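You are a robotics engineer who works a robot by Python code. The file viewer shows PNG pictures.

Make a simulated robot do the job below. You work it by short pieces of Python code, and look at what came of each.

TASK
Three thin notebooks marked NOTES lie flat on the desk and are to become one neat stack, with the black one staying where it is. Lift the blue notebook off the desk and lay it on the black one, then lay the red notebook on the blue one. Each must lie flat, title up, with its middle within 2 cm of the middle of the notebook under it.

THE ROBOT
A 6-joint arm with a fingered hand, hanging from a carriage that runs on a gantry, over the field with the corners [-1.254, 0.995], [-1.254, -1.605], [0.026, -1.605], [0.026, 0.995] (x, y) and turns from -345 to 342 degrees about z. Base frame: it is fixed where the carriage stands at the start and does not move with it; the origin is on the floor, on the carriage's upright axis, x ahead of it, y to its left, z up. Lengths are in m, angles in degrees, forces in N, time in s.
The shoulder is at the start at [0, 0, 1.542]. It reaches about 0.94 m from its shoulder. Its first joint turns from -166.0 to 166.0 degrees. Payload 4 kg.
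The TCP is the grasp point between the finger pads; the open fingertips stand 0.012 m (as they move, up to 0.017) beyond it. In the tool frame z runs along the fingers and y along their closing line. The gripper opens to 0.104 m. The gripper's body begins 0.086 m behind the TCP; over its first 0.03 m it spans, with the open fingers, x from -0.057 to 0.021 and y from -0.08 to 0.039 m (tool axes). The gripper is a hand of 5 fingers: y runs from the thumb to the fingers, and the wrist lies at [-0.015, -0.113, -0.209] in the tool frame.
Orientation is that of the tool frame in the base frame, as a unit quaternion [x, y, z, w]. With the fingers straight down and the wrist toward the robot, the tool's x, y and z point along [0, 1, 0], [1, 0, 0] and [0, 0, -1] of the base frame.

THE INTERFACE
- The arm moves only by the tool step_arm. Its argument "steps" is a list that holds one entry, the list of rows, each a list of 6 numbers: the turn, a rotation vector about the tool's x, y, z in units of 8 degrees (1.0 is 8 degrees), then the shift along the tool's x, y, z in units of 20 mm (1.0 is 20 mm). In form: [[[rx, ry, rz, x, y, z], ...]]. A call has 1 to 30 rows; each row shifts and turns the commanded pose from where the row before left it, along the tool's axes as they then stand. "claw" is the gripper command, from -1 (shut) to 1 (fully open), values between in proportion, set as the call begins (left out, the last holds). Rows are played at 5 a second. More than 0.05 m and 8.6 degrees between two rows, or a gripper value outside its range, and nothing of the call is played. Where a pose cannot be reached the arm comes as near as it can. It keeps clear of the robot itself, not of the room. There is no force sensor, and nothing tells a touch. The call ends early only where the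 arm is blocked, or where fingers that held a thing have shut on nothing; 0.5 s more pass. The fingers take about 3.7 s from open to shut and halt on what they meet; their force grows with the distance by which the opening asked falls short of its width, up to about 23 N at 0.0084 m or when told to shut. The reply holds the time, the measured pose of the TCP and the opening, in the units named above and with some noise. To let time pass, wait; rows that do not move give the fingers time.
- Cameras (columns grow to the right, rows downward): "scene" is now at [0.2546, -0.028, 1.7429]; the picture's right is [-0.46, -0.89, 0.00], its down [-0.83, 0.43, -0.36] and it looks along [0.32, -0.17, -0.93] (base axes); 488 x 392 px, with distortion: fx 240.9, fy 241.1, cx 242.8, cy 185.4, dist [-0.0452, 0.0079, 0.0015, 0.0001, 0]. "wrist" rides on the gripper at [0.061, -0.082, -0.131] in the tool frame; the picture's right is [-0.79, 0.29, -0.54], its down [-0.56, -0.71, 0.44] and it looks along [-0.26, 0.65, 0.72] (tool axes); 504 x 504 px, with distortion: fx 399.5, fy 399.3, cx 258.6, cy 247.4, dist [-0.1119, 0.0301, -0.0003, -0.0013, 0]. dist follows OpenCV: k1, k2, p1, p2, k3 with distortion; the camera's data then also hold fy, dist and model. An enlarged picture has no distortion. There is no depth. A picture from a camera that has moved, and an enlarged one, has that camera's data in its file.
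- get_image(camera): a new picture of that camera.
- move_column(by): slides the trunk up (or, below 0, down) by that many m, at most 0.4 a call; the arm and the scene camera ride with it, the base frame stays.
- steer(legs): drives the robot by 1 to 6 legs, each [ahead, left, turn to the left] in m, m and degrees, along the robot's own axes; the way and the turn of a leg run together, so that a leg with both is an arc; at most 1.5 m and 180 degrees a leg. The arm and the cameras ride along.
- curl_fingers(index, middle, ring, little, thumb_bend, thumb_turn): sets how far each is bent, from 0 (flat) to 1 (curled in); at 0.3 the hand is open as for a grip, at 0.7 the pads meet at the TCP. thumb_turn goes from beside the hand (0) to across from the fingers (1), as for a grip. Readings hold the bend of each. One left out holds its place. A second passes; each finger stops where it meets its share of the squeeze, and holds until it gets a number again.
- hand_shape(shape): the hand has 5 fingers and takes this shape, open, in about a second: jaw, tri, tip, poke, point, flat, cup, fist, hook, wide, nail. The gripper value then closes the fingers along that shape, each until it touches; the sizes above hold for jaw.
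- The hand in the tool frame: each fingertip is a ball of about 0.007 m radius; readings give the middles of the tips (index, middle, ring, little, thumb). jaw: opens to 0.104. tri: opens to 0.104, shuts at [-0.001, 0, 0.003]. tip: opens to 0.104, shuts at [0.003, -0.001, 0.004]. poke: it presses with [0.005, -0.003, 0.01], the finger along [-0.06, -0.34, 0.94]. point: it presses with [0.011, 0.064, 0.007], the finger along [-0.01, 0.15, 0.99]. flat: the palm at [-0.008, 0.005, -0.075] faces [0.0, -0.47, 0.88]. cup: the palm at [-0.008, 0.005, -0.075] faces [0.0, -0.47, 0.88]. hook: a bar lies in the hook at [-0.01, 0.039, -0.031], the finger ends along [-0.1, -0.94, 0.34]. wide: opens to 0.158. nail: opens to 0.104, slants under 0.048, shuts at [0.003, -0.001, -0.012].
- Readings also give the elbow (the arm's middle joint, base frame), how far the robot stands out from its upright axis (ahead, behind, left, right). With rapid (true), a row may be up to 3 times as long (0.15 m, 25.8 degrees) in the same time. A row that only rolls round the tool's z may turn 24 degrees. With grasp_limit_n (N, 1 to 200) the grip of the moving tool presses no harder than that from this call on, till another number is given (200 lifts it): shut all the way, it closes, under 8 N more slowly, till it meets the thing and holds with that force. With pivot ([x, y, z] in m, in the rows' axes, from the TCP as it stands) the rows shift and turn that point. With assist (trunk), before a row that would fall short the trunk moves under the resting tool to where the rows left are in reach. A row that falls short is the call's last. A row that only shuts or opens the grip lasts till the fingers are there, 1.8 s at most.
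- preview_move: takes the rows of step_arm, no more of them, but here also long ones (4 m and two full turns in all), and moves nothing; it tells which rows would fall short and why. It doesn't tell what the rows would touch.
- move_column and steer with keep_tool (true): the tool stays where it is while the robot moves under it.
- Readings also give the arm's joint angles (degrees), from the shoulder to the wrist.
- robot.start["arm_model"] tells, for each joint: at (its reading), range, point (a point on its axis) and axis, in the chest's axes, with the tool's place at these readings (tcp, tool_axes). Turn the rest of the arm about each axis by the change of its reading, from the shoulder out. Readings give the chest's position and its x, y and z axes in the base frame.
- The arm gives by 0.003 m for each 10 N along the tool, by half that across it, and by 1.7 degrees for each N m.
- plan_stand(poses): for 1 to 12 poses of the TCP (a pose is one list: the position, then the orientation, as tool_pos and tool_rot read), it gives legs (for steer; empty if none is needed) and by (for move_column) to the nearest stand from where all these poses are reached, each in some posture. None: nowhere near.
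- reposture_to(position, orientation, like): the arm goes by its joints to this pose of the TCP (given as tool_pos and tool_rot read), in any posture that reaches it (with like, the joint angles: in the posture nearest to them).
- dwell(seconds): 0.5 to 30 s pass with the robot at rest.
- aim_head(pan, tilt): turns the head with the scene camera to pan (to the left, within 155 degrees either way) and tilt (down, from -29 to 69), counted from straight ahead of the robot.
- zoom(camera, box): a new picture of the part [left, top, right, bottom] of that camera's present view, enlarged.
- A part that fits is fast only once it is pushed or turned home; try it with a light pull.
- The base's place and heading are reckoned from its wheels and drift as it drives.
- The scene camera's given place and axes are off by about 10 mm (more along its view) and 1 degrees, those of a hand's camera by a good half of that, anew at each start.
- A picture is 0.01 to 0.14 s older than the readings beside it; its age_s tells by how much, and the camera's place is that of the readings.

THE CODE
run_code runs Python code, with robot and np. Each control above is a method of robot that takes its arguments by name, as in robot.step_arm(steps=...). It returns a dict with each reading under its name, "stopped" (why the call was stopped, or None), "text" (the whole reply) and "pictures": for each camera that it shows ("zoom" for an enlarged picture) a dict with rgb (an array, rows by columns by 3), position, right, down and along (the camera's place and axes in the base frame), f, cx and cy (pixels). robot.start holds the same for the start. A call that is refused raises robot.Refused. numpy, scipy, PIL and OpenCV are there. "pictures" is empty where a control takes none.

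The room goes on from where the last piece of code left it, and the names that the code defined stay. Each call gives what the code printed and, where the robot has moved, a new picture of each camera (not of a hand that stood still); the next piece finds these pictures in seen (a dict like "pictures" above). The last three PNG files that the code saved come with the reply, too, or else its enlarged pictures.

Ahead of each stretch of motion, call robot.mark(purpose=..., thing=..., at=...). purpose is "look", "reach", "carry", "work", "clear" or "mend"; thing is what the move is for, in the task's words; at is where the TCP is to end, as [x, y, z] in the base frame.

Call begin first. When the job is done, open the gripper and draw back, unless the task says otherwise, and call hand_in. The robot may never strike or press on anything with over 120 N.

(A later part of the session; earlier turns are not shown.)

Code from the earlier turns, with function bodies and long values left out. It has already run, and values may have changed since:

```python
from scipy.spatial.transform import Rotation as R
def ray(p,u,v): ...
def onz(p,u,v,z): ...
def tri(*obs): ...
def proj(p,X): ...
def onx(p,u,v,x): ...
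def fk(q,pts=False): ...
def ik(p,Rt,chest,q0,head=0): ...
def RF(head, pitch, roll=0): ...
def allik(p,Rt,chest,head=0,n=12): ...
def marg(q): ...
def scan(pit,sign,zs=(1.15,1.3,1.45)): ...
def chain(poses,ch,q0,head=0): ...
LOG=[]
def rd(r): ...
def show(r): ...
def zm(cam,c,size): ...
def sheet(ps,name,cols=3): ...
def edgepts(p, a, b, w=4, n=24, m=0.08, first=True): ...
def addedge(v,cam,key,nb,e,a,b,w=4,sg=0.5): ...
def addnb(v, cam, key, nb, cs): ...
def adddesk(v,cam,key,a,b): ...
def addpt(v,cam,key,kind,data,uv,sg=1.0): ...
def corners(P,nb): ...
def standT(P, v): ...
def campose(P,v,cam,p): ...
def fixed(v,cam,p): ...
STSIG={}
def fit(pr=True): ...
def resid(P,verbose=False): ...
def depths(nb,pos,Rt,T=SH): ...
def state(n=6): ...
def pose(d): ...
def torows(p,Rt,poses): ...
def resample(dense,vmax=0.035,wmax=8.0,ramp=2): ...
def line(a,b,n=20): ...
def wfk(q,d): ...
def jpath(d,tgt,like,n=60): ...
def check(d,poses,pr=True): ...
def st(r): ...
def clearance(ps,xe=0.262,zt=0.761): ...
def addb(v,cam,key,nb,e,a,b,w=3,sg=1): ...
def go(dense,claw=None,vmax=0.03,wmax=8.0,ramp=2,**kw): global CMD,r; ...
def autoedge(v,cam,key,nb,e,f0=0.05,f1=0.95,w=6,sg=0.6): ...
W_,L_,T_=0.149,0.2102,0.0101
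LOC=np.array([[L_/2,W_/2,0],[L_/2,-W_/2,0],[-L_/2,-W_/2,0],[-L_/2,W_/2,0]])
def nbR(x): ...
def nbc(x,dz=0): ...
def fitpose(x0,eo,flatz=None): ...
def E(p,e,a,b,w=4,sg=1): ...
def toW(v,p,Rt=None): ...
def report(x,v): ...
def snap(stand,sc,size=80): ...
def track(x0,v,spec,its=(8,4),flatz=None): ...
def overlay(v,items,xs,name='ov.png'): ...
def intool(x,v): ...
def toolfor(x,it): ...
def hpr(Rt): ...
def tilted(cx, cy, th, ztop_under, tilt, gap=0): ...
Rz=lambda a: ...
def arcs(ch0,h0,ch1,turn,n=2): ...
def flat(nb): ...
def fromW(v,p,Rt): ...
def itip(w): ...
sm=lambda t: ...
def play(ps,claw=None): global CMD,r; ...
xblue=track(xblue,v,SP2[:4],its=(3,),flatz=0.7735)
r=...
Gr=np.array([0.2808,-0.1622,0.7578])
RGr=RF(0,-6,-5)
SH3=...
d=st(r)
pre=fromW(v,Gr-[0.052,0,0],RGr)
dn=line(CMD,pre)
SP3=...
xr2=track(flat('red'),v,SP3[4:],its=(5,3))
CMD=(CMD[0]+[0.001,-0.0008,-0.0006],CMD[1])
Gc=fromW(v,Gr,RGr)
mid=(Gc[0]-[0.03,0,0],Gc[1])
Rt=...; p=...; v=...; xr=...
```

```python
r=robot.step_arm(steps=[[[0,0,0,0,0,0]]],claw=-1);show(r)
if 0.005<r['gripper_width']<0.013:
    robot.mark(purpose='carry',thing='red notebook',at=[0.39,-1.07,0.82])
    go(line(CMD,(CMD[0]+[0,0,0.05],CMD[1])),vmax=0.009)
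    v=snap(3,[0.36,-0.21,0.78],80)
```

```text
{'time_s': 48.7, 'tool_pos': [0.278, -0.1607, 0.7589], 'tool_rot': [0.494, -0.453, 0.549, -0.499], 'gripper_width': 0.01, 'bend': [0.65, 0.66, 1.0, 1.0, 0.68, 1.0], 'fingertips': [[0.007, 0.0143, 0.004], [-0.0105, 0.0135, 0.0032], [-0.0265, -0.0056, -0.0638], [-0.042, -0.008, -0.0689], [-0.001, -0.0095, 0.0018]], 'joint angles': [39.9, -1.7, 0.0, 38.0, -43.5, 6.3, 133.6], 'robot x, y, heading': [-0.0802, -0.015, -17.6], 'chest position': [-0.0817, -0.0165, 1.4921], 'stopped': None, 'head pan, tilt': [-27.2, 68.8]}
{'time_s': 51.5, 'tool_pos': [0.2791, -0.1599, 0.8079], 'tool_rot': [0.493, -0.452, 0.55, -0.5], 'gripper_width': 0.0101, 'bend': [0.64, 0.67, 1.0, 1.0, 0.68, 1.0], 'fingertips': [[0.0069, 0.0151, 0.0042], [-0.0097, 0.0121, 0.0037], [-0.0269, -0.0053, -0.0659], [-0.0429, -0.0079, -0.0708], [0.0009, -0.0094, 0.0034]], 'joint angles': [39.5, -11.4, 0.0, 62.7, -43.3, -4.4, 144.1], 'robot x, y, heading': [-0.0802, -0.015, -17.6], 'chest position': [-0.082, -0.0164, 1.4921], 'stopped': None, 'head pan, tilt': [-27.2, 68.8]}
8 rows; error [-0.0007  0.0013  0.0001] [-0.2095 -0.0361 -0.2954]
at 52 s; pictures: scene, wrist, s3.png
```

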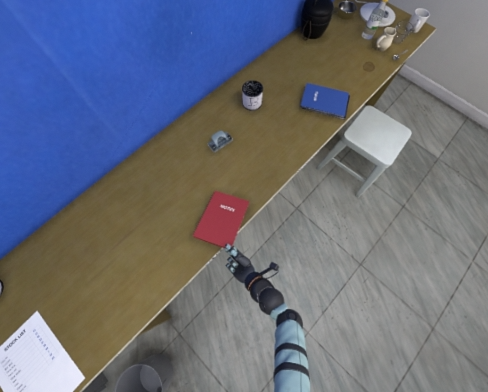

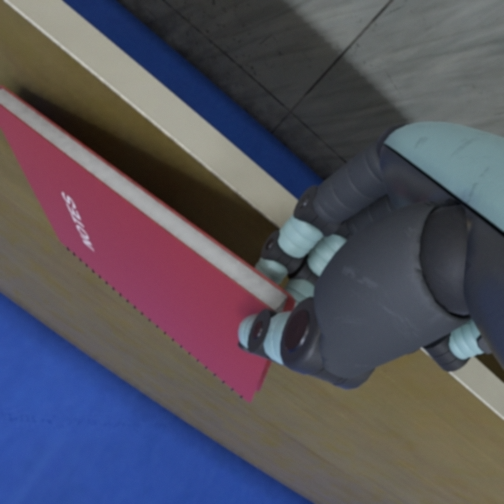

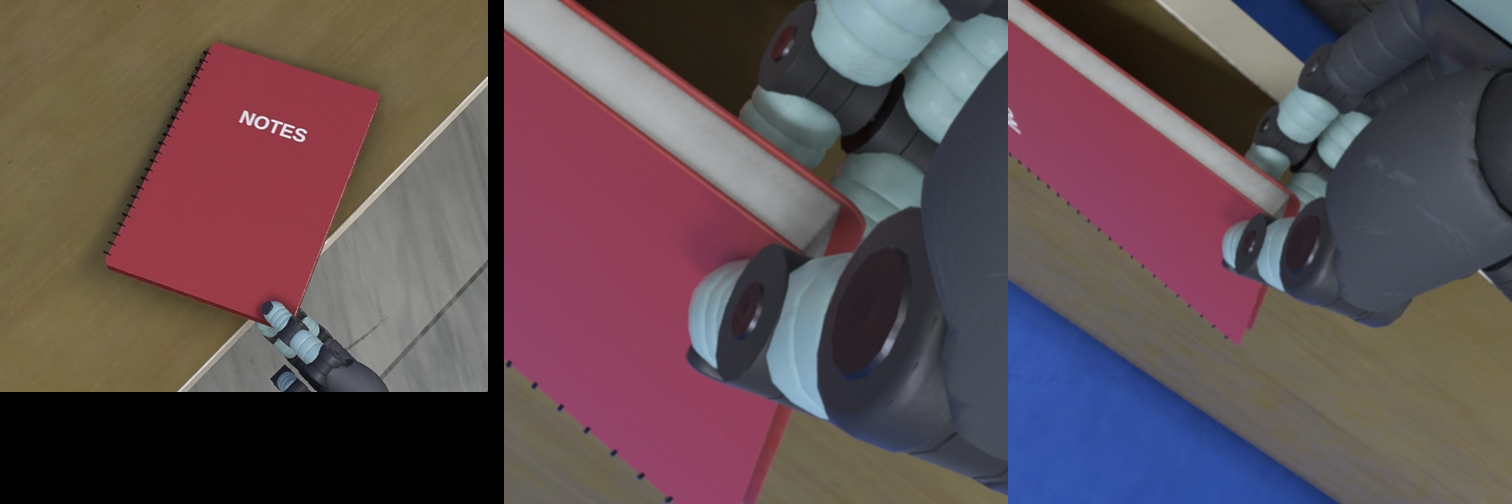

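```python
Zk=LOG[v]['pics'];Zk['wr']=robot.zoom(camera='wrist',box=[0,60,350,410])['pictures']['zoom']
ps_,pw=fixed(v,'scene',Zk['nb']),fixed(v,'wrist',Zk['wnb'])
eo=[E(ps_,0,(211,42),(379,94)),E(ps_,1,(379,94),(300,310)),E(ps_,2,(255,313),(105,263)),E(ps_,3,(105,263),(211,42)),E(pw,1,(0,21),(255,212)),E(pw,2,(252,292),(233,346)),E(pw,3,(233,346),(0,152))]
xr=fitpose([0.374,-0.214,0.79,-66,10,-5],eo);report(xr,v)
SP4=[('scene','nb',0,.03,.97),('scene','nb',1,.03,.85),('scene','nb',2,.25,.97),('scene','nb',3,.03,.97),('wrist','wr',0,.05,.8),('wrist','wr',1,.2,.9),('wrist','wr',5,.2,.85),('wrist','wr',2,.5,.95),('wrist','wr',3,.03,.95)]
xr=track(xr,v,SP4,its=(4,));report(xr,v)
overlay(v,[('scene','nb'),('wrist','wr'),('wrist','wtips')],[xr],'ov3.png')
```

```text
resid [ 0.6  0.7 -0.   0.  -1.3 -1.2  0.2  0.2  0.6 -0.4  1.2  1.1 -0.  -0.2]
pose [  0.3741  -0.2216   0.7888 -65.2553  12.3006  -3.0428]
underside corners [[ 0.4829 -0.2812  0.7527]
 [ 0.3485 -0.345   0.7605]
 [ 0.2625 -0.1585  0.8052]
 [ 0.3969 -0.0947  0.7975]]
tips from BR corner (up page, left, above top)
 [[ 0.0213  0.017  -0.0161]
 [ 0.0059  0.0236 -0.0176]
 [-0.0418 -0.0326 -0.0224]
 [-0.0583 -0.0301 -0.0253]
 [ 0.0077  0.0163  0.0052]]
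nb in tool [0.0574 0.0342 0.0918] up [0.8585 0.3347 0.3885] left [-0.444   0.1063  0.8897]
resid [ 1.3  0.9  0.4  0.  -1.  -1.2  0.2  0.1 -0.  -0.7 -0.2 -0.2  0.2 -0.1
  1.3  0.9  0.   0.2]
pose [  0.374   -0.2217   0.7893 -65.4127  12.0143  -2.9818]
underside corners [[ 0.4827 -0.2818  0.7538]
 [ 0.3481 -0.3452  0.7614]
 [ 0.2625 -0.1582  0.8051]
 [ 0.3971 -0.0948  0.7976]]
tips from BR corner (up page, left, above top)
 [[ 0.0215  0.0169 -0.016 ]
 [ 0.006   0.0234 -0.0175]
 [-0.0414 -0.0328 -0.022 ]
 [-0.058  -0.0304 -0.0248]
 [ 0.008   0.0162  0.0052]]
nb in tool [0.0575 0.0337 0.0917] up [0.8611 0.3298 0.387 ] left [-0.4411  0.1058  0.8912]
at 52 s; pictures: ov3.png
```

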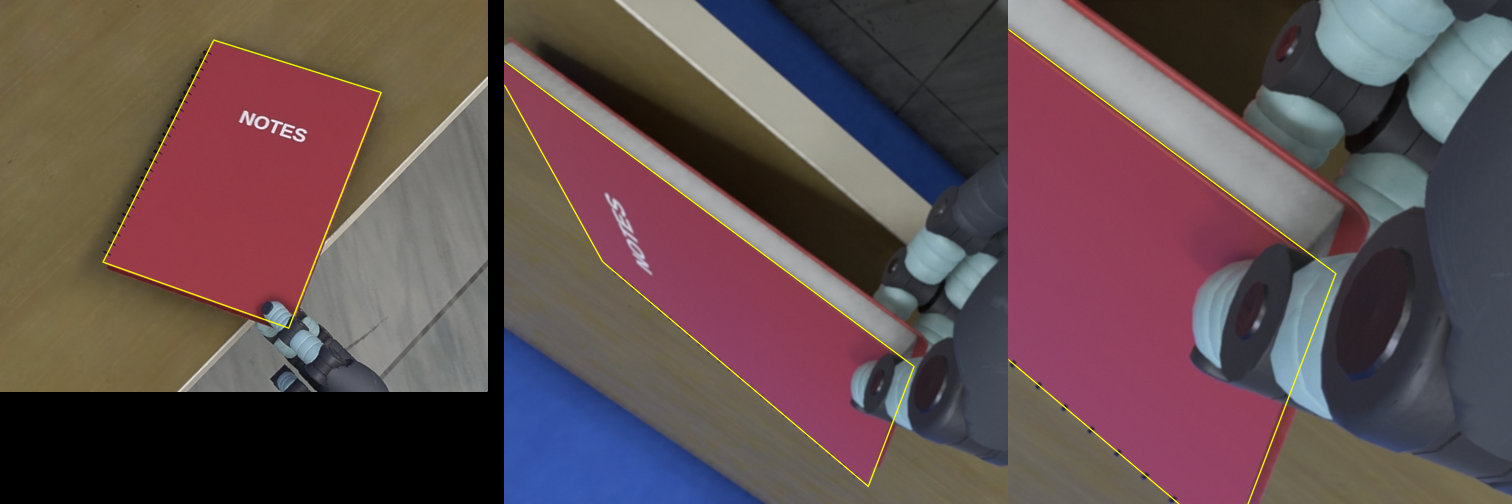

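```python
IT=intool(xr,v)
ax=nbR(xr)[:,1]
T=(CMD[0]+[0.002,0,0.002],R.from_rotvec(-np.radians(4.5)*ax).as_matrix()@CMD[1]);print(hpr(T[1]))
def guess(v):
    p,Rt=toW(v,*pose(LOG[v]['r']));return np.r_[p+Rt@IT[0],R.from_matrix(Rt@IT[1]).as_euler('ZYX',degrees=True)]
def snapr(stand,c,size=80):
    v=snap(stand,c,size);LOG[v]['pics']['wr']=robot.zoom(camera='wrist',box=[0,60,350,410])['pictures']['zoom'];return v
robot.mark(purpose='carry',thing='red notebook',at=[0.39,-1.07,0.82])
if go(line(CMD,T),vmax=0.008,wmax=1.8):
    v=snapr(3,[0.36,-0.21,0.78])
    xr=track(guess(v),v,SP4,its=(9,4));report(xr,v)
    overlay(v,[('scene','nb'),('wrist','wr'),('wrist','wtips')],[xr],'s3.png')
```

```text
[ 0.7575 -7.8869 -9.1092]
{'time_s': 52.8, 'tool_pos': [0.2806, -0.1616, 0.8093], 'tool_rot': [0.503, -0.426, 0.57, -0.491], 'gripper_width': 0.0106, 'bend': [0.64, 0.67, 1.0, 1.0, 0.68, 1.0], 'fingertips': [[0.0075, 0.0149, 0.0027], [-0.0097, 0.0121, 0.0037], [-0.0269, -0.0053, -0.0659], [-0.0429, -0.0079, -0.0708], [0.0012, -0.0099, 0.0024]], 'joint angles': [38.8, -11.0, 0.0, 60.8, -42.2, -0.3, 140.1], 'robot x, y, heading': [-0.0802, -0.015, -17.6], 'chest position': [-0.0819, -0.0164, 1.4921], 'stopped': None, 'head pan, tilt': [-27.2, 68.8]}
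5 rows; error [-0.0012 -0.0004 -0.0005] [ 0.1082  0.3356 -0.2625]
resid [ 1.4  1.1  0.  -0.1 -1.1 -1.2  0.4  0.3 -0.2  0.1  0.1 -0.6  0.3  0.5
  2.1  1.5  0.2  0. ]
resid [ 1.4  1.1  0.1 -0.1 -1.1 -1.2  0.3  0.2 -0.  -0.1 -0.  -0.6  0.3  0.5
  2.2  1.5  0.   0.1]
pose [  0.3749  -0.2253   0.7993 -66.0989   7.3259  -4.3199]
underside corners [[ 0.4836 -0.289   0.7704]
 [ 0.3483 -0.3505  0.7815]
 [ 0.2639 -0.1599  0.8083]
 [ 0.3991 -0.0984  0.7972]]
tips from BR corner (up page, left, above top)
 [[ 0.0217  0.016  -0.0183]
 [ 0.0062  0.0239 -0.0195]
 [-0.0404 -0.0331 -0.0245]
 [-0.057  -0.0309 -0.0271]
 [ 0.0082  0.0152  0.0034]]
nb in tool [0.0592 0.0318 0.0908] up [0.8708 0.3184 0.3746] left [-0.431   0.128   0.8932]
at 53 s; pictures: scene, wrist, s3.png
```

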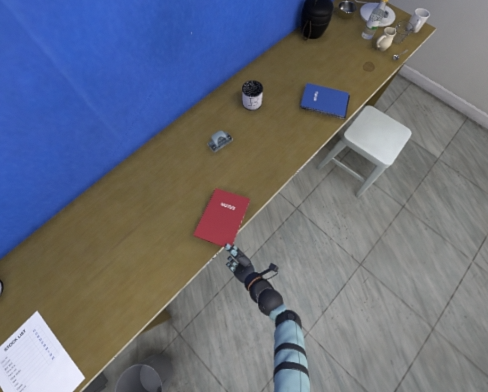

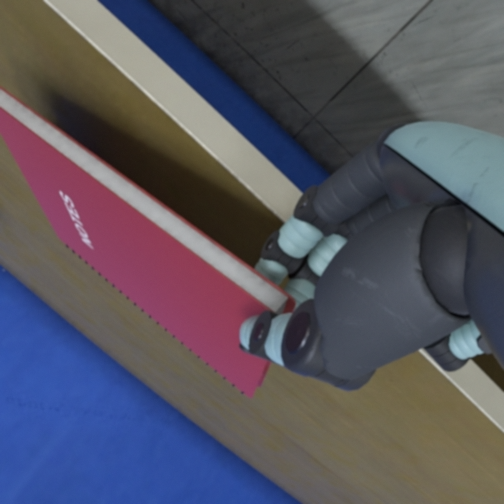

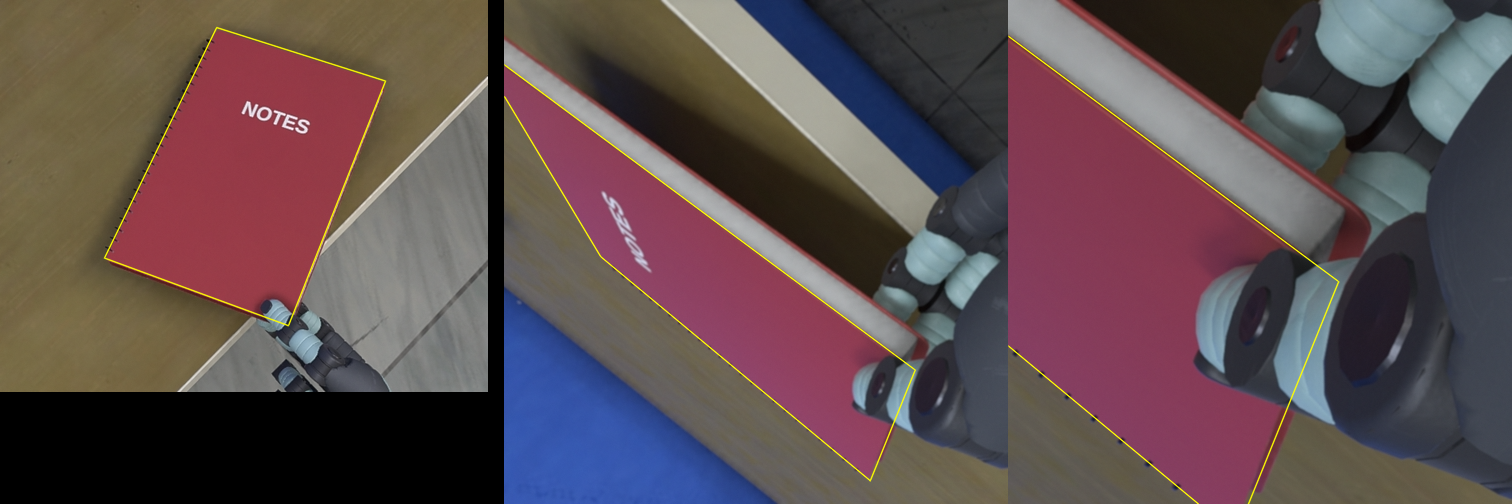

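```python
IT=intool(xr,v);ZT=0.776
ub2=Rz(xblue[3])[:,0]
tgt=np.r_[xblue[:2],0]-0.003*ub2;tth=27.0
def tilted2(c,th,z,tilt,gap=0):
    # spiral (left) edge over its final place, right edge raised
    far=np.array([c[0],c[1],z+gap])+Rz(th)[:,1]*W_/2
    x=np.r_[0,0,0,th,0,-tilt];x[:3]=far+nbR(x)@[0,-W_/2,T_];return x
Th=toolfor(tilted2(tgt,tth,ZT,12,0.035),IT);Tl=toolfor(tilted2(tgt,tth,ZT,17,0),IT)
for T in(Th,Tl): print(T[0],hpr(T[1]))
for ch in[(-0.005,-1.30,1.492),(-0.005,-1.34,1.492),(-0.005,-1.38,1.492),(-0.03,-1.38,1.492)]:
    o=chain([Th,Tl,(Tl[0]+[0,0.005,0.004],RF(94,18,-12)),(Tl[0]+[0,0.012,0.004],RF(94,35,-3)),(Tl[0]+[0,-0.02,0.01],RF(94,46,-3))],ch,[0,15,0,40,-55,-20,115]);print(ch,[round(m) for m,q in o],o[1][1].round(0))
d=st(r);ch0=d['chest position'];h0=d['robot x, y, heading'][2];ch1=np.array([-0.005,-1.32,ch0[2]]);turn=54
x1=np.r_[xr[:3],xr[3]+12,1.5,-6];T1=toolfor(x1,IT);T1=(CMD[0]+[0.004,0,0.035],T1[1]);print(T1[0],hpr(T1[1]))
dn=line(CMD,T1);print(check(d,resample(dn,0.012,4),False))
legs=arcs(ch0,h0,ch1,turn,2);print(legs)
for t in np.linspace(0,1,13):
    c=ch0+(ch1-ch0)*t;p=c+Rz(turn*t)@(T1[0]-ch0);Rt=Rz(turn*t)@T1[1];X=p+Rt@IT[0]+(LOC-[0,0,T_])@(Rt@IT[1]).T
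    print(round(t,2),p.round(3),X[np.argmax(X[:,0])].round(3),'com x',X[:,0].mean().round(3),'low',X[:,2].min().round(3))
```

```text
[ 0.3817 -1.0646  0.8422] [ 94.9647  -3.297  -18.7492]
[ 0.3803 -1.0617  0.8184] [ 94.9967   1.3387 -20.6235]
(-0.005, -1.3, 1.492) [13, 18, 27, 29, 36] [  7.  23.   0.  20. -60. -21. 102.]
(-0.005, -1.34, 1.492) [18, 20, 32, 28, 36] [ -0.  22.   0.  22. -57. -17. 106.]
(-0.005, -1.38, 1.492) [17, 17, 37, 27, 35] [ -7.  24.   0.  19. -53. -13. 109.]
(-0.03, -1.38, 1.492) [-1, -1, 38, 30, 39] [ -7.  29.   0.  11. -51. -11. 107.]
[ 0.2858 -0.1612  0.8448] [ 13.4157  -8.2836 -15.0719]
26.21476802171039
[[0.08, -0.6541, 27.0], [-0.2257, -0.6192, 27.0]]
0.0 [ 0.286 -0.161  0.845] [ 0.511 -0.245  0.822] com x 0.389 low 0.822
0.08 [ 0.302 -0.241  0.845] [ 0.534 -0.307  0.822] com x 0.409 low 0.822
0.17 [ 0.317 -0.319  0.845] [ 0.552 -0.367  0.822] com x 0.426 low 0.822
0.25 [ 0.329 -0.397  0.845] [ 0.567 -0.427  0.822] com x 0.439 low 0.822
0.33 [ 0.338 -0.475  0.845] [ 0.578 -0.486  0.822] com x 0.45 low 0.822
0.42 [ 0.345 -0.553  0.845] [ 0.586 -0.544  0.822] com x 0.457 low 0.822
0.5 [ 0.35  -0.63   0.845] [ 0.589 -0.603  0.822] com x 0.462 low 0.822
0.58 [ 0.352 -0.708  0.845] [ 0.588 -0.662  0.822] com x 0.463 low 0.822
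0.67 [ 0.352 -0.786  0.845] [ 0.584 -0.722  0.822] com x 0.461 low 0.822
0.75 [ 0.349 -0.865  0.845] [ 0.575 -0.783  0.822] com x 0.456 low 0.822
0.83 [ 0.345 -0.945  0.845] [ 0.563 -0.845  0.822] com x 0.448 low 0.822
0.92 [ 0.338 -1.026  0.845] [ 0.548 -0.909  0.822] com x 0.437 low 0.822
1.0 [ 0.328 -1.108  0.845] [ 0.529 -1.123  0.838] com x 0.424 low 0.822
at 53 s; pictures: none, as the robot has not moved
```

```python
T1=(T1[0]-[0,0,0.008],T1[1]);dn=line(CMD,T1)
robot.mark(purpose='carry',thing='red notebook',at=[float(x) for x in Tl[0]])
if go(dn,vmax=0.010,wmax=4):
    v=snapr(3,[0.38,-0.2,0.82]);xr=track(guess(v),v,SP4,its=(8,4));report(xr,v)
    IT2=intool(xr,v)
    if r['gripper_width']>0.006 and np.linalg.norm(IT2[0]-IT[0])<0.006:
        IT=IT2;c0=st(r)
        r=robot.steer(legs=legs);show(r)
        STSIG['st4']=np.array([.012,.015,.8])
        v=snapr(4,[0.41,-1.0,0.80],100)
```

```text
{'time_s': 54.3, 'tool_pos': [0.2844, -0.1609, 0.8379], 'tool_rot': [0.565, -0.334, 0.541, -0.526], 'gripper_width': 0.0106, 'bend': [0.65, 0.66, 1.0, 1.0, 0.68, 1.0], 'fingertips': [[0.0075, 0.0149, 0.0027], [-0.0106, 0.0131, 0.0032], [-0.0269, -0.0053, -0.0659], [-0.0429, -0.0079, -0.0708], [-0.0014, -0.0105, 0.0017]], 'joint angles': [48.6, -7.6, 0.0, 61.2, -57.2, -10.6, 128.6], 'robot x, y, heading': [-0.0802, -0.015, -17.6], 'chest position': [-0.0819, -0.0166, 1.4921], 'stopped': None, 'head pan, tilt': [-27.2, 68.8]}
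5 rows; error [-0.0014  0.0003  0.0011] [-0.2133  0.2771  0.1691]
resid [-1.6 -1.7  0.1  0.  -2.6 -1.8  0.8  0.1  0.   0.5 -1.1  1.1  1.4 -2.3
  0.1  0.3  2.1 -2.3]
resid [-2.8 -2.6  0.3  0.  -2.5 -1.4  0.8  0.   0.2  0.1 -0.8  0.7  0.3 -1.2
 -0.1  0.3  0.5 -0.3]
pose [  0.3921  -0.2016   0.8337 -52.599    2.9219  -6.626 ]
underside corners [[ 0.5132 -0.24    0.8097]
 [ 0.3961 -0.3306  0.8269]
 [ 0.2686 -0.1638  0.8376]
 [ 0.3856 -0.0732  0.8204]]
tips from BR corner (up page, left, above top)
 [[ 0.0212  0.0151 -0.019 ]
 [ 0.0053  0.0236 -0.0217]
 [-0.042  -0.0322 -0.0269]
 [-0.0585 -0.0295 -0.0298]
 [ 0.0045  0.0152  0.0022]]
nb in tool [0.0569 0.0334 0.0929] up [0.8536 0.3424 0.3925] left [-0.4553  0.1246  0.8816]
{'time_s': 61.2, 'tool_pos': [0.3281, -1.0864, 0.8368], 'tool_rot': [-0.654, 0.038, -0.238, 0.717], 'gripper_width': 0.01, 'bend': [0.64, 0.66, 1.0, 1.0, 0.68, 1.0], 'fingertips': [[0.0066, 0.015, 0.0038], [-0.0106, 0.0131, 0.0032], [-0.0269, -0.0053, -0.0659], [-0.0429, -0.0079, -0.0708], [0.0002, -0.0092, 0.0025]], 'joint angles': [48.5, -7.6, 0.0, 60.9, -57.2, -10.3, 128.6], 'robot x, y, heading': [-0.0025, -1.3065, 38.0], 'chest position': [-0.0019, -1.3041, 1.4917], 'stopped': None, 'head pan, tilt': [-27.2, 68.8]}
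at 61 s; pictures: scene, wrist, s3.png
```

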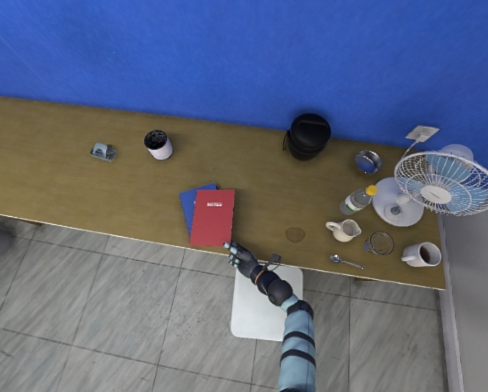

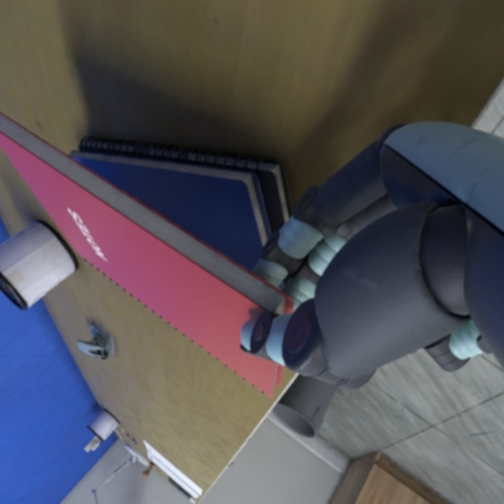

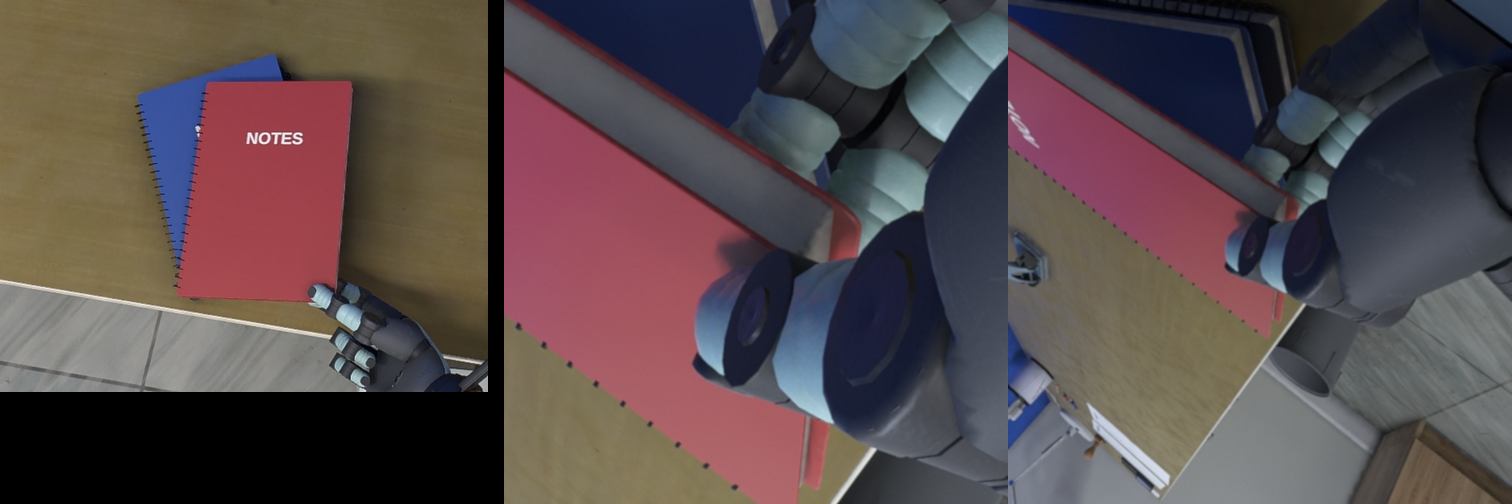

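```python
Zk=LOG[v]['pics'];Zk['wb']=robot.zoom(camera='wrist',box=[60,80,310,330])['pictures']['zoom']
ps_=fixed(v,'scene',Zk['nb']);pw=fixed(v,'wrist',Zk['wb']);raw=fixed(v,'wrist',Zk['wrist'])
def cv(praw,pz,uv):
    o,d_=ray(praw,*uv);return proj(pz,o+d_)[0]
eo=[E(ps_,0,(137,95),(275,55)),E(ps_,1,(275,55),(283,80),3),E(ps_,3,(178,250),(137,95),3),
    E(pw,1,cv(raw,pw,(75,156)),cv(raw,pw,(242,180))),E(pw,2,cv(raw,pw,(245,184)),cv(raw,pw,(260,242)))]
xb4=fitpose(xblue,eo);print('blue',xb4)
pr=fixed(v,'wrist',Zk['wr'])
eo=[E(ps_,0,(206,82),(352,81)),E(ps_,1,(352,81),(337,280)),E(ps_,2,(305,300),(177,295),3),E(ps_,3,(177,295),(206,82),3),
    E(pr,1,cv(raw,pr,(20,143)),cv(raw,pr,(270,308))),E(pr,5,cv(raw,pr,(20,124)),cv(raw,pr,(250,272))),E(pr,0,cv(raw,pr,(45,220)),cv(raw,pr,(12,160))),E(pr,3,cv(raw,pr,(272,397)),cv(raw,pr,(80,260))),E(pr,2,cv(raw,pr,(276,364)),cv(raw,pr,(273,397)),3)]
xr=fitpose(guess(v),eo);report(xr,v)
overlay(v,[('scene','nb'),('wrist','wr'),('wrist','wb')],[xr,xb4],'ov4.png')
```

```text
resid [-0.  -0.  -0.   0.   0.4 -0.2 -0.   0.  -0.   0. ]
blue [ 0.4434 -0.9719  0.7763 27.5311  0.5253  0.5757]
resid [ 0.5  0.1 -0.3  0.   0.1 -0.3 -0.3 -0.2  0.6 -0.6  0.3 -0.1 -1.1  1.
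  0.8  0.5  0.1  0.8]
pose [ 0.4171 -1.0212  0.8315  5.7354  0.6363 -9.4427]
underside corners [[ 0.5143 -0.9393  0.8081]
 [ 0.5292 -1.0855  0.8326]
 [ 0.3201 -1.1065  0.8349]
 [ 0.3051 -0.9603  0.8105]]
tips from BR corner (up page, left, above top)
 [[ 0.0229  0.0197 -0.0169]
 [ 0.0076  0.0278 -0.0185]
 [-0.0431 -0.025  -0.0241]
 [-0.0595 -0.0213 -0.0261]
 [ 0.0096  0.0181  0.0043]]
nb in tool [0.0503 0.0328 0.0923] up [0.8371 0.3039 0.4548] left [-0.5151  0.158   0.8425]
at 61 s; pictures: ov4.png
```

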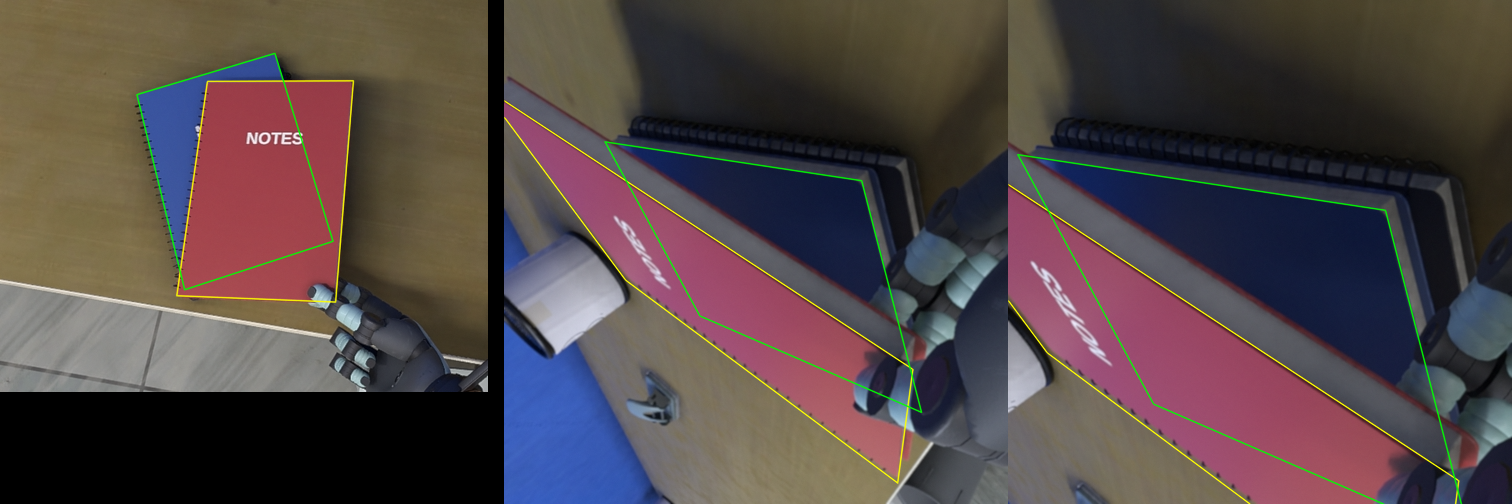

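```python
IT=intool(xr,v);ZT=0.776;tth=27.2;u2=Rz(tth)[:,0];l2=Rz(tth)[:,1]
final=np.r_[xb4[:2],0]-0.003*u2
tgt=final-0.002*l2-0.001*u2
def fingers(w):
    a=np.clip((w-0.01)/0.094,0,1)
    M0=np.array([[-0.01,0.013,0.003],[-0.01,0.023,-0.009],[-0.01,0.037,-0.029],[-0.012,0.028,-0.077]]);M1=np.array([[-0.01,0.059,0.004],[-0.01,0.062,-0.012],[-0.01,0.060,-0.037],[-0.012,0.028,-0.077]])
    I0=np.array([[0.007,0.015,0.004],[0.008,0.021,-0.012],[0.01,0.029,-0.034],[0.012,0.026,-0.08]]);I1=np.array([[0.011,0.058,0.003],[0.011,0.053,-0.012],[0.011,0.044,-0.036],[0.012,0.026,-0.08]])
    out=[]
    for F in(M0+(M1-M0)*a,I0+(I1-I0)*a):
        rad=[0.0075,0.008,0.0095,0.014]
        for i in range(3):
            for t in np.linspace(0,1,6): out.append(np.r_[F[i]*(1-t)+F[i+1]*t,rad[i]*(1-t)+rad[i+1]*t])
    out+=[[-0.03,0.027,-0.08,0.014],[-0.046,0.024,-0.085,0.014],[-0.028,0.02,-0.035,0.011],[-0.046,0.018,-0.045,0.011]]
    return np.array(out)
def clear(T,w):
    F=fingers(w);X=T[0]+F[:,:3]@T[1].T;o=[]
    for c,th,z in((xb4[:2],xb4[3],ZT),(xb4[:2]-0.010*u2[:2]-0.002*l2[:2],26.3,ZT-0.01)):
        q=np.abs((X-np.r_[c,0])@Rz(th))[:,:2]-[L_/2,W_/2]
        o.append((np.linalg.norm(np.maximum(0,np.c_[q,X[:,2]-z]),axis=1)-F[:,3]).min())
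    return np.array(o+[(X[:,2]-F[:,3]).min()-0.755])
for tilt in(17,19,21,23):
    T=toolfor(tilted2(tgt,tth,ZT,tilt,0),IT);print(tilt,T[0],hpr(T[1]),clear(T,0.01))
```

```text
17 [ 0.3799 -1.0628  0.8192] [ 90.1344  -1.7102 -19.0767] [-0.0034  0.0049  0.0099]
19 [ 0.3791 -1.0614  0.8235] [ 90.1474   0.0709 -19.9866] [0.0008 0.01   0.0163]
21 [ 0.3783 -1.0598  0.8277] [ 90.1321   1.852  -20.8965] [0.0057 0.0152 0.0227]
23 [ 0.3775 -1.0582  0.8319] [ 90.0885   3.6326 -21.8083] [0.0107 0.0203 0.029 ]
at 61 s; pictures: none, as the robot has not moved
```

```python
CMD=pose(r);d=st(r)
xt=tilted2(tgt,tth,ZT,20.5,0.0005)
TA=fromW(v,*toolfor(xt,IT));TM=fromW(v,*toolfor(tilted2(tgt,tth,ZT,19.5,0.014),IT))
dn=line(CMD,TM)+[(p,Rt) for p,Rt in line(TM,TA)[1:]]
ps=resample(line(CMD,TM),0.012,4,1)+[line(TM,TA,11)[i] for i in(4,8,10)]
print(check(d,ps,False),min(clear(toW(v,*T),0.01).min() for T in ps),len(ps))
robot.mark(purpose='carry',thing='red notebook',at=[float(x) for x in TA[0]])
if play(ps):
    v=snapr(4,[0.43,-0.99,0.79],90)
    xr=track(guess(v),v,SP4,its=(8,4,3));report(xr,v);print(xt)
    overlay(v,[('scene','nb'),('wrist','wr'),('wrist','wtips')],[xr,xb4],'ov5.png')
```

```text
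21.34235438361847 0.004912770323981132 10
{'time_s': 63.7, 'tool_pos': [0.3784, -1.0618, 0.8269], 'tool_rot': [0.704, 0.129, 0.126, -0.687], 'gripper_width': 0.01, 'bend': [0.63, 0.65, 1.0, 1.0, 0.68, 1.0], 'fingertips': [[0.0065, 0.0166, 0.004], [-0.0098, 0.0125, 0.0038], [-0.0269, -0.0053, -0.0659], [-0.0429, -0.0079, -0.0708], [0.0005, -0.0096, 0.0022]], 'joint angles': [43.2, 11.6, 0.0, 42.1, -60.5, -22.8, 114.9], 'robot x, y, heading': [-0.0024, -1.3069, 38.0], 'chest position': [-0.0017, -1.3046, 1.4917], 'stopped': None, 'head pan, tilt': [-27.2, 68.8]}
10 rows; error [ 0.001  -0.0026 -0.0003] [ 0.0082 -0.1075 -0.1766]
resid [ 1.6  0.8  0.2  0.2 -1.4 -3.7 -0.5  1.2  1.9 -1.4  0.4 -0.1 -0.8  0.5
  2.4  1.7  0.4  1.3]
resid [ 0.3  2.1  0.3  0.3 -2.8 -1.8 -0.2  0.5  1.5 -1.6  0.8 -0.2 -0.7 -0.2
  1.   2.4  1.2  1. ]
resid [-0.2  1.7  0.   0.1 -2.4 -1.8 -0.1  0.1  1.1  0.   1.6 -0.2 -0.8  0.2
  0.9  2.2  0.4  0.3]
pose [  0.4353  -0.9642   0.8094  29.3413   0.389  -19.6506]
underside corners [[ 0.494  -0.8547  0.7741]
 [ 0.5631 -0.9768  0.8242]
 [ 0.3798 -1.0798  0.8256]
 [ 0.3108 -0.9577  0.7755]]
tips from BR corner (up page, left, above top)
 [[ 0.0204  0.0156 -0.0172]
 [ 0.0058  0.0238 -0.0164]
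 [-0.0478 -0.0269 -0.0219]
 [-0.0641 -0.0226 -0.0237]
 [ 0.0067  0.0139  0.0059]]
nb in tool [0.0467 0.0339 0.099 ] up [0.8165 0.3042 0.4906] left [-0.546   0.131   0.8275]
[  0.437   -0.9682   0.8121  27.2      0.     -20.5   ]
at 64 s; pictures: scene, wrist, s3.png, ov5.png
```

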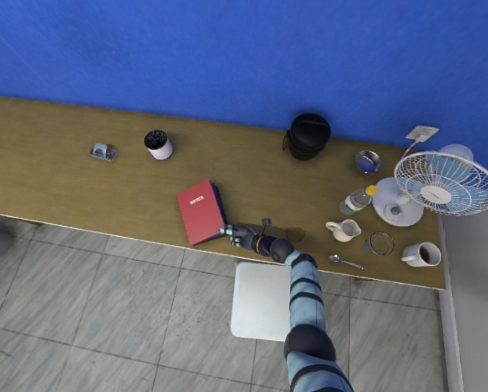

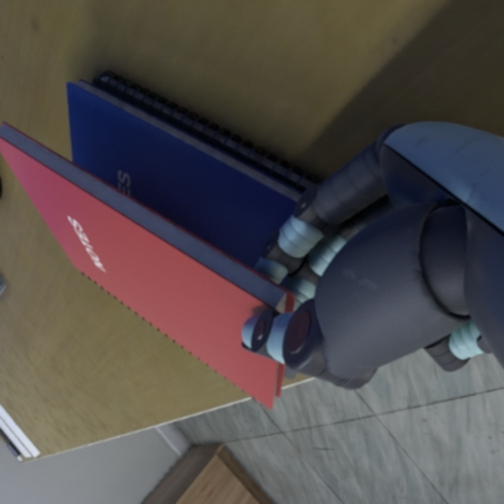

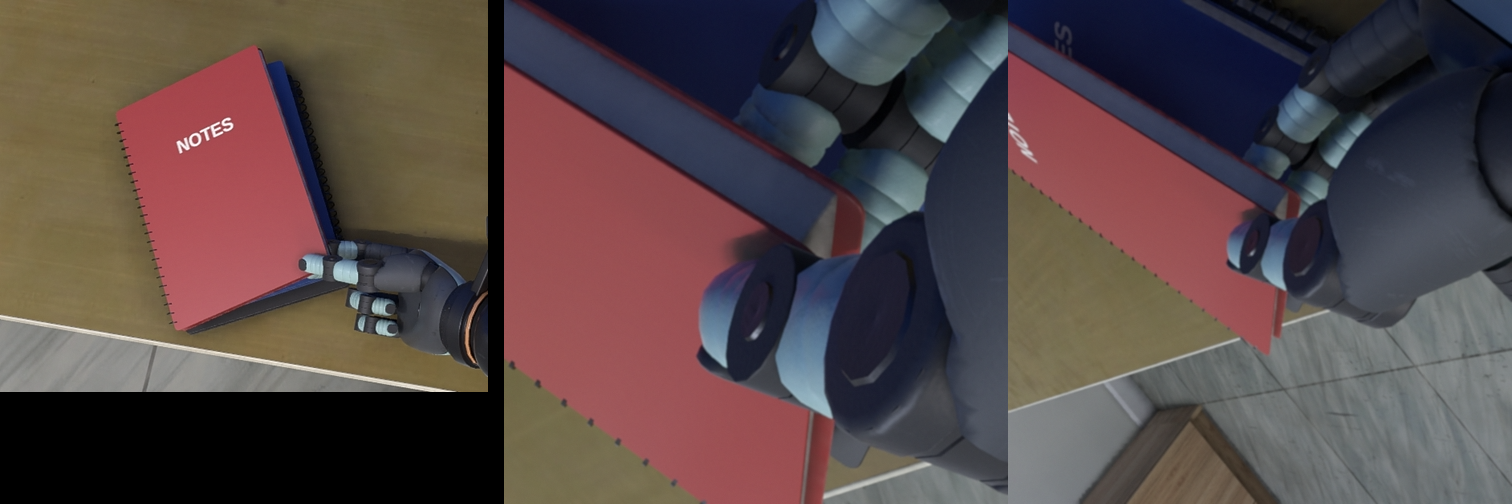

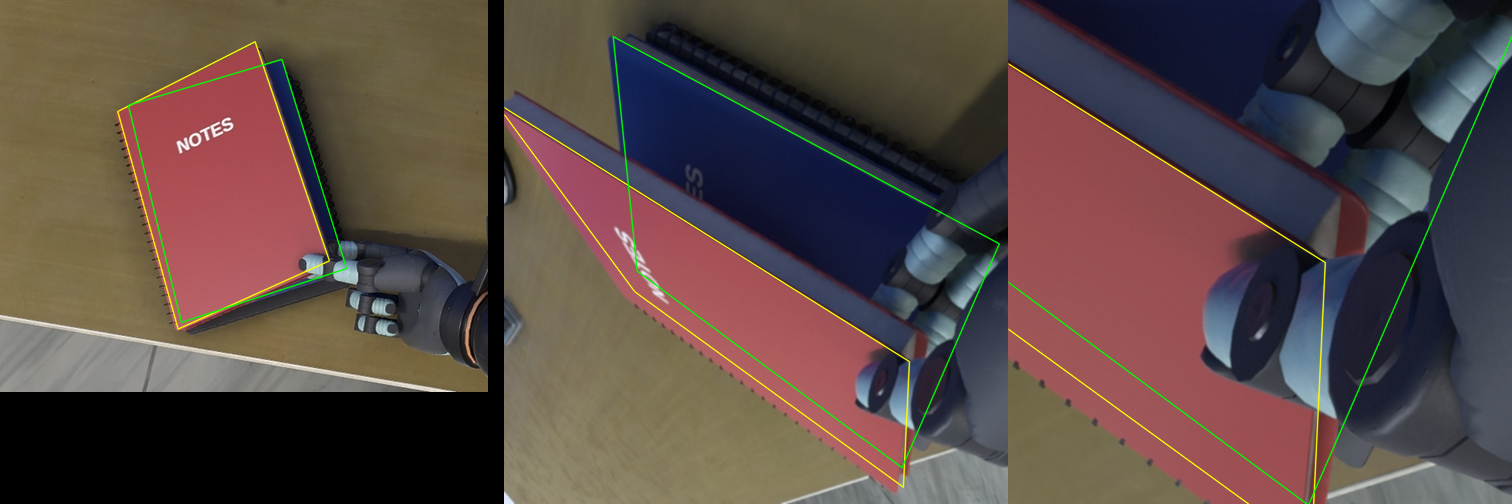

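```python
Zk=LOG[v]['pics'];ps_=fixed(v,'scene',Zk['nb']);pr=fixed(v,'wrist',Zk['wr']);raw=fixed(v,'wrist',Zk['wrist'])
C_=lambda uv:cv(raw,pr,uv)
eo=[E(ps_,0,(117,112),(257,45)),E(ps_,1,(257,45),(326,245)),E(ps_,2,(305,276),(175,331),3),E(ps_,3,(175,331),(117,112),3),
    E(pr,1,C_((20,149)),C_((270,305))),E(pr,5,C_((25,135)),C_((250,271))),E(pr,0,C_((72,264)),C_((15,175))),E(pr,3,C_((271,409)),C_((80,272))),E(pr,2,C_((277,366)),C_((273,407)),3)]
xr=fitpose(xr,eo);report(xr,v)
eo=[E(pr,0,C_((72,155)),C_((67,84))),E(pr,1,C_((67,84)),C_((290,200))),E(ps_,1,(283,64),(333,230),2),E(ps_,2,(310,282),(250,301),2),E(ps_,0,(268,65),(282,61),2)]
print('blue',fitpose(xb4,eo,flatz=0.776),fitpose(xb4,eo,flatz=0.774))
print('offset along, left',(nbc(xr,-T_)-nbc(np.r_[final[:2],ZT,tth,0,0]))@Rz(tth))
overlay(v,[('scene','nb'),('wrist','wr'),('wrist','wtips')],[xr,xb4],'ov6.png')
```

```text
resid [ 1.   0.3  0.6  0.6 -0.5 -0.9 -0.   0.1  0.1  0.2 -0.5 -1.3 -0.  -1.4
  0.5  0.6  1.5  1.9]
pose [  0.433   -0.9649   0.8133  29.3189  -0.0828 -17.1797]
underside corners [[ 0.4913 -0.854   0.7818]
 [ 0.561  -0.9781  0.8258]
 [ 0.3777 -1.0811  0.8255]
 [ 0.308  -0.9569  0.7815]]
tips from BR corner (up page, left, above top)
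 [[ 0.0228  0.0153 -0.0179]
 [ 0.0081  0.0235 -0.0173]
 [-0.0453 -0.0275 -0.0202]
 [-0.0616 -0.0233 -0.0221]
 [ 0.0092  0.0146  0.0054]]
nb in tool [0.0459 0.0294 0.0982] up [0.8196 0.2966 0.4901] left [-0.5351  0.091   0.8398]
resid [-3.  -3.   0.1 -0.3 -0.   0.4 -2.1 -0.2  1.1  1.4  0.2 -0.1 -0. ]
resid [-5.3 -5.6  0.6  0.3 -1.  -0.6 -2.3 -0.4  1.   1.3  0.3 -0.1 -0. ]
blue [ 0.4434 -0.9713  0.776  27.2308 -0.0005 -0.0002] [ 0.4436 -0.9701  0.774  27.2174 -0.0006 -0.0003]
offset along, left [[-0.0056  0.0085  0.0058]
 [-0.0004  0.0152  0.0498]
 [-0.0002  0.0074  0.0495]
 [-0.0054  0.0007  0.0055]]
at 64 s; pictures: ov6.png
```

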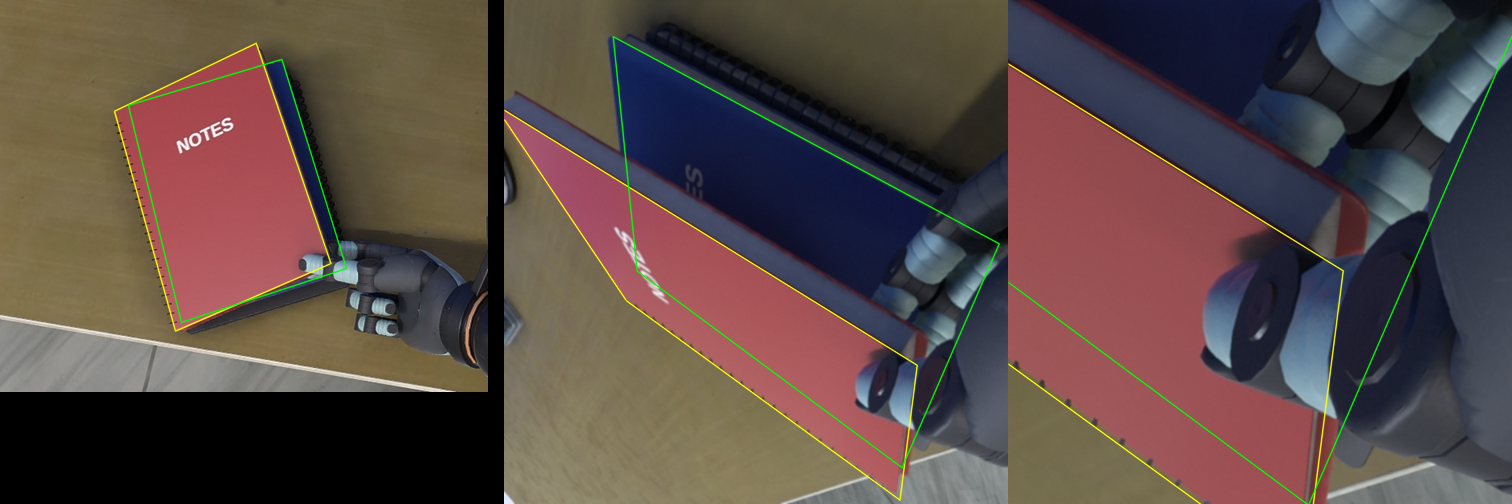

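```python
T=(CMD[0]-l2*0.0035+u2*0.0005+[0,0,0.002],Rz(-3.0)@CMD[1])
robot.mark(purpose='carry',thing='red notebook',at=[float(x) for x in T[0]])
IT=intool(xr,v)
if play([line(CMD,T,11)[i] for i in(3,7,10)]):
    v=snapr(4,[0.43,-0.99,0.79],90)
    SP5=[('scene','nb',0,.03,.97),('scene','nb',1,.03,.85),('scene','nb',2,.25,.97),('scene','nb',3,.03,.97),('wrist','wr',0,.05,.8),('wrist','wr',1,.2,.9),('wrist','wr',5,.2,.85),('wrist','wr',3,.03,.95)]
    xr=track(guess(v),v,SP5,its=(5,3));report(xr,v)
    print('offset along, left',(nbc(xr,-T_)-nbc(np.r_[final[:2],ZT,tth,0,0]))@Rz(tth))
    overlay(v,[('scene','nb'),('wrist','wr'),('wrist','wtips')],[xr,xb4],'s3.png')
```

```text
{'time_s': 64.7, 'tool_pos': [0.3782, -1.0643, 0.8299], 'tool_rot': [0.708, 0.112, 0.144, -0.682], 'gripper_width': 0.01, 'bend': [0.63, 0.65, 1.0, 1.0, 0.68, 1.0], 'fingertips': [[0.0065, 0.0166, 0.004], [-0.0098, 0.0125, 0.0038], [-0.0269, -0.0053, -0.0659], [-0.0429, -0.0079, -0.0708], [0.0005, -0.0096, 0.0022]], 'joint angles': [43.0, 8.4, 0.0, 48.2, -59.1, -22.8, 118.3], 'robot x, y, heading': [-0.0024, -1.3069, 38.0], 'chest position': [-0.0019, -1.3045, 1.4917], 'stopped': None, 'head pan, tilt': [-27.2, 68.8]}
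3 rows; error [-0.0012 -0.0022  0.0007] [-0.2073 -0.2326 -0.0968]
resid [ 0.8  0.1  0.7  0.5  0.3 -0.1  0.1  0.1 -0.2 -1.1 -0.2  0.7 -0.5 -1.6
  0.1  0.6]
resid [ 0.8  0.2  0.7  0.4  0.3 -0.1  0.1  0.  -0.2 -1.1 -0.3  0.7 -0.5 -1.4
  0.2  0.4]
pose [  0.4381  -0.971    0.8163  26.7579  -0.3757 -18.5899]
underside corners [[ 0.5018 -0.8634  0.7837]
 [ 0.5651 -0.9896  0.8312]
 [ 0.3774 -1.0843  0.8298]
 [ 0.3141 -0.958   0.7823]]
tips from BR corner (up page, left, above top)
 [[ 0.0224  0.0168 -0.0185]
 [ 0.0078  0.025  -0.0177]
 [-0.0459 -0.0257 -0.0213]
 [-0.0622 -0.0213 -0.023 ]
 [ 0.009   0.0157  0.0048]]
nb in tool [0.0463 0.0293 0.0976] up [0.8185 0.2909 0.4954] left [-0.5428  0.1091  0.8328]
offset along, left [[-0.0006 -0.0047  0.0077]
 [-0.002   0.0031  0.0552]
 [-0.002   0.0047  0.0538]
 [-0.0005 -0.0031  0.0063]]
at 65 s; pictures: scene, wrist, s3.png
```

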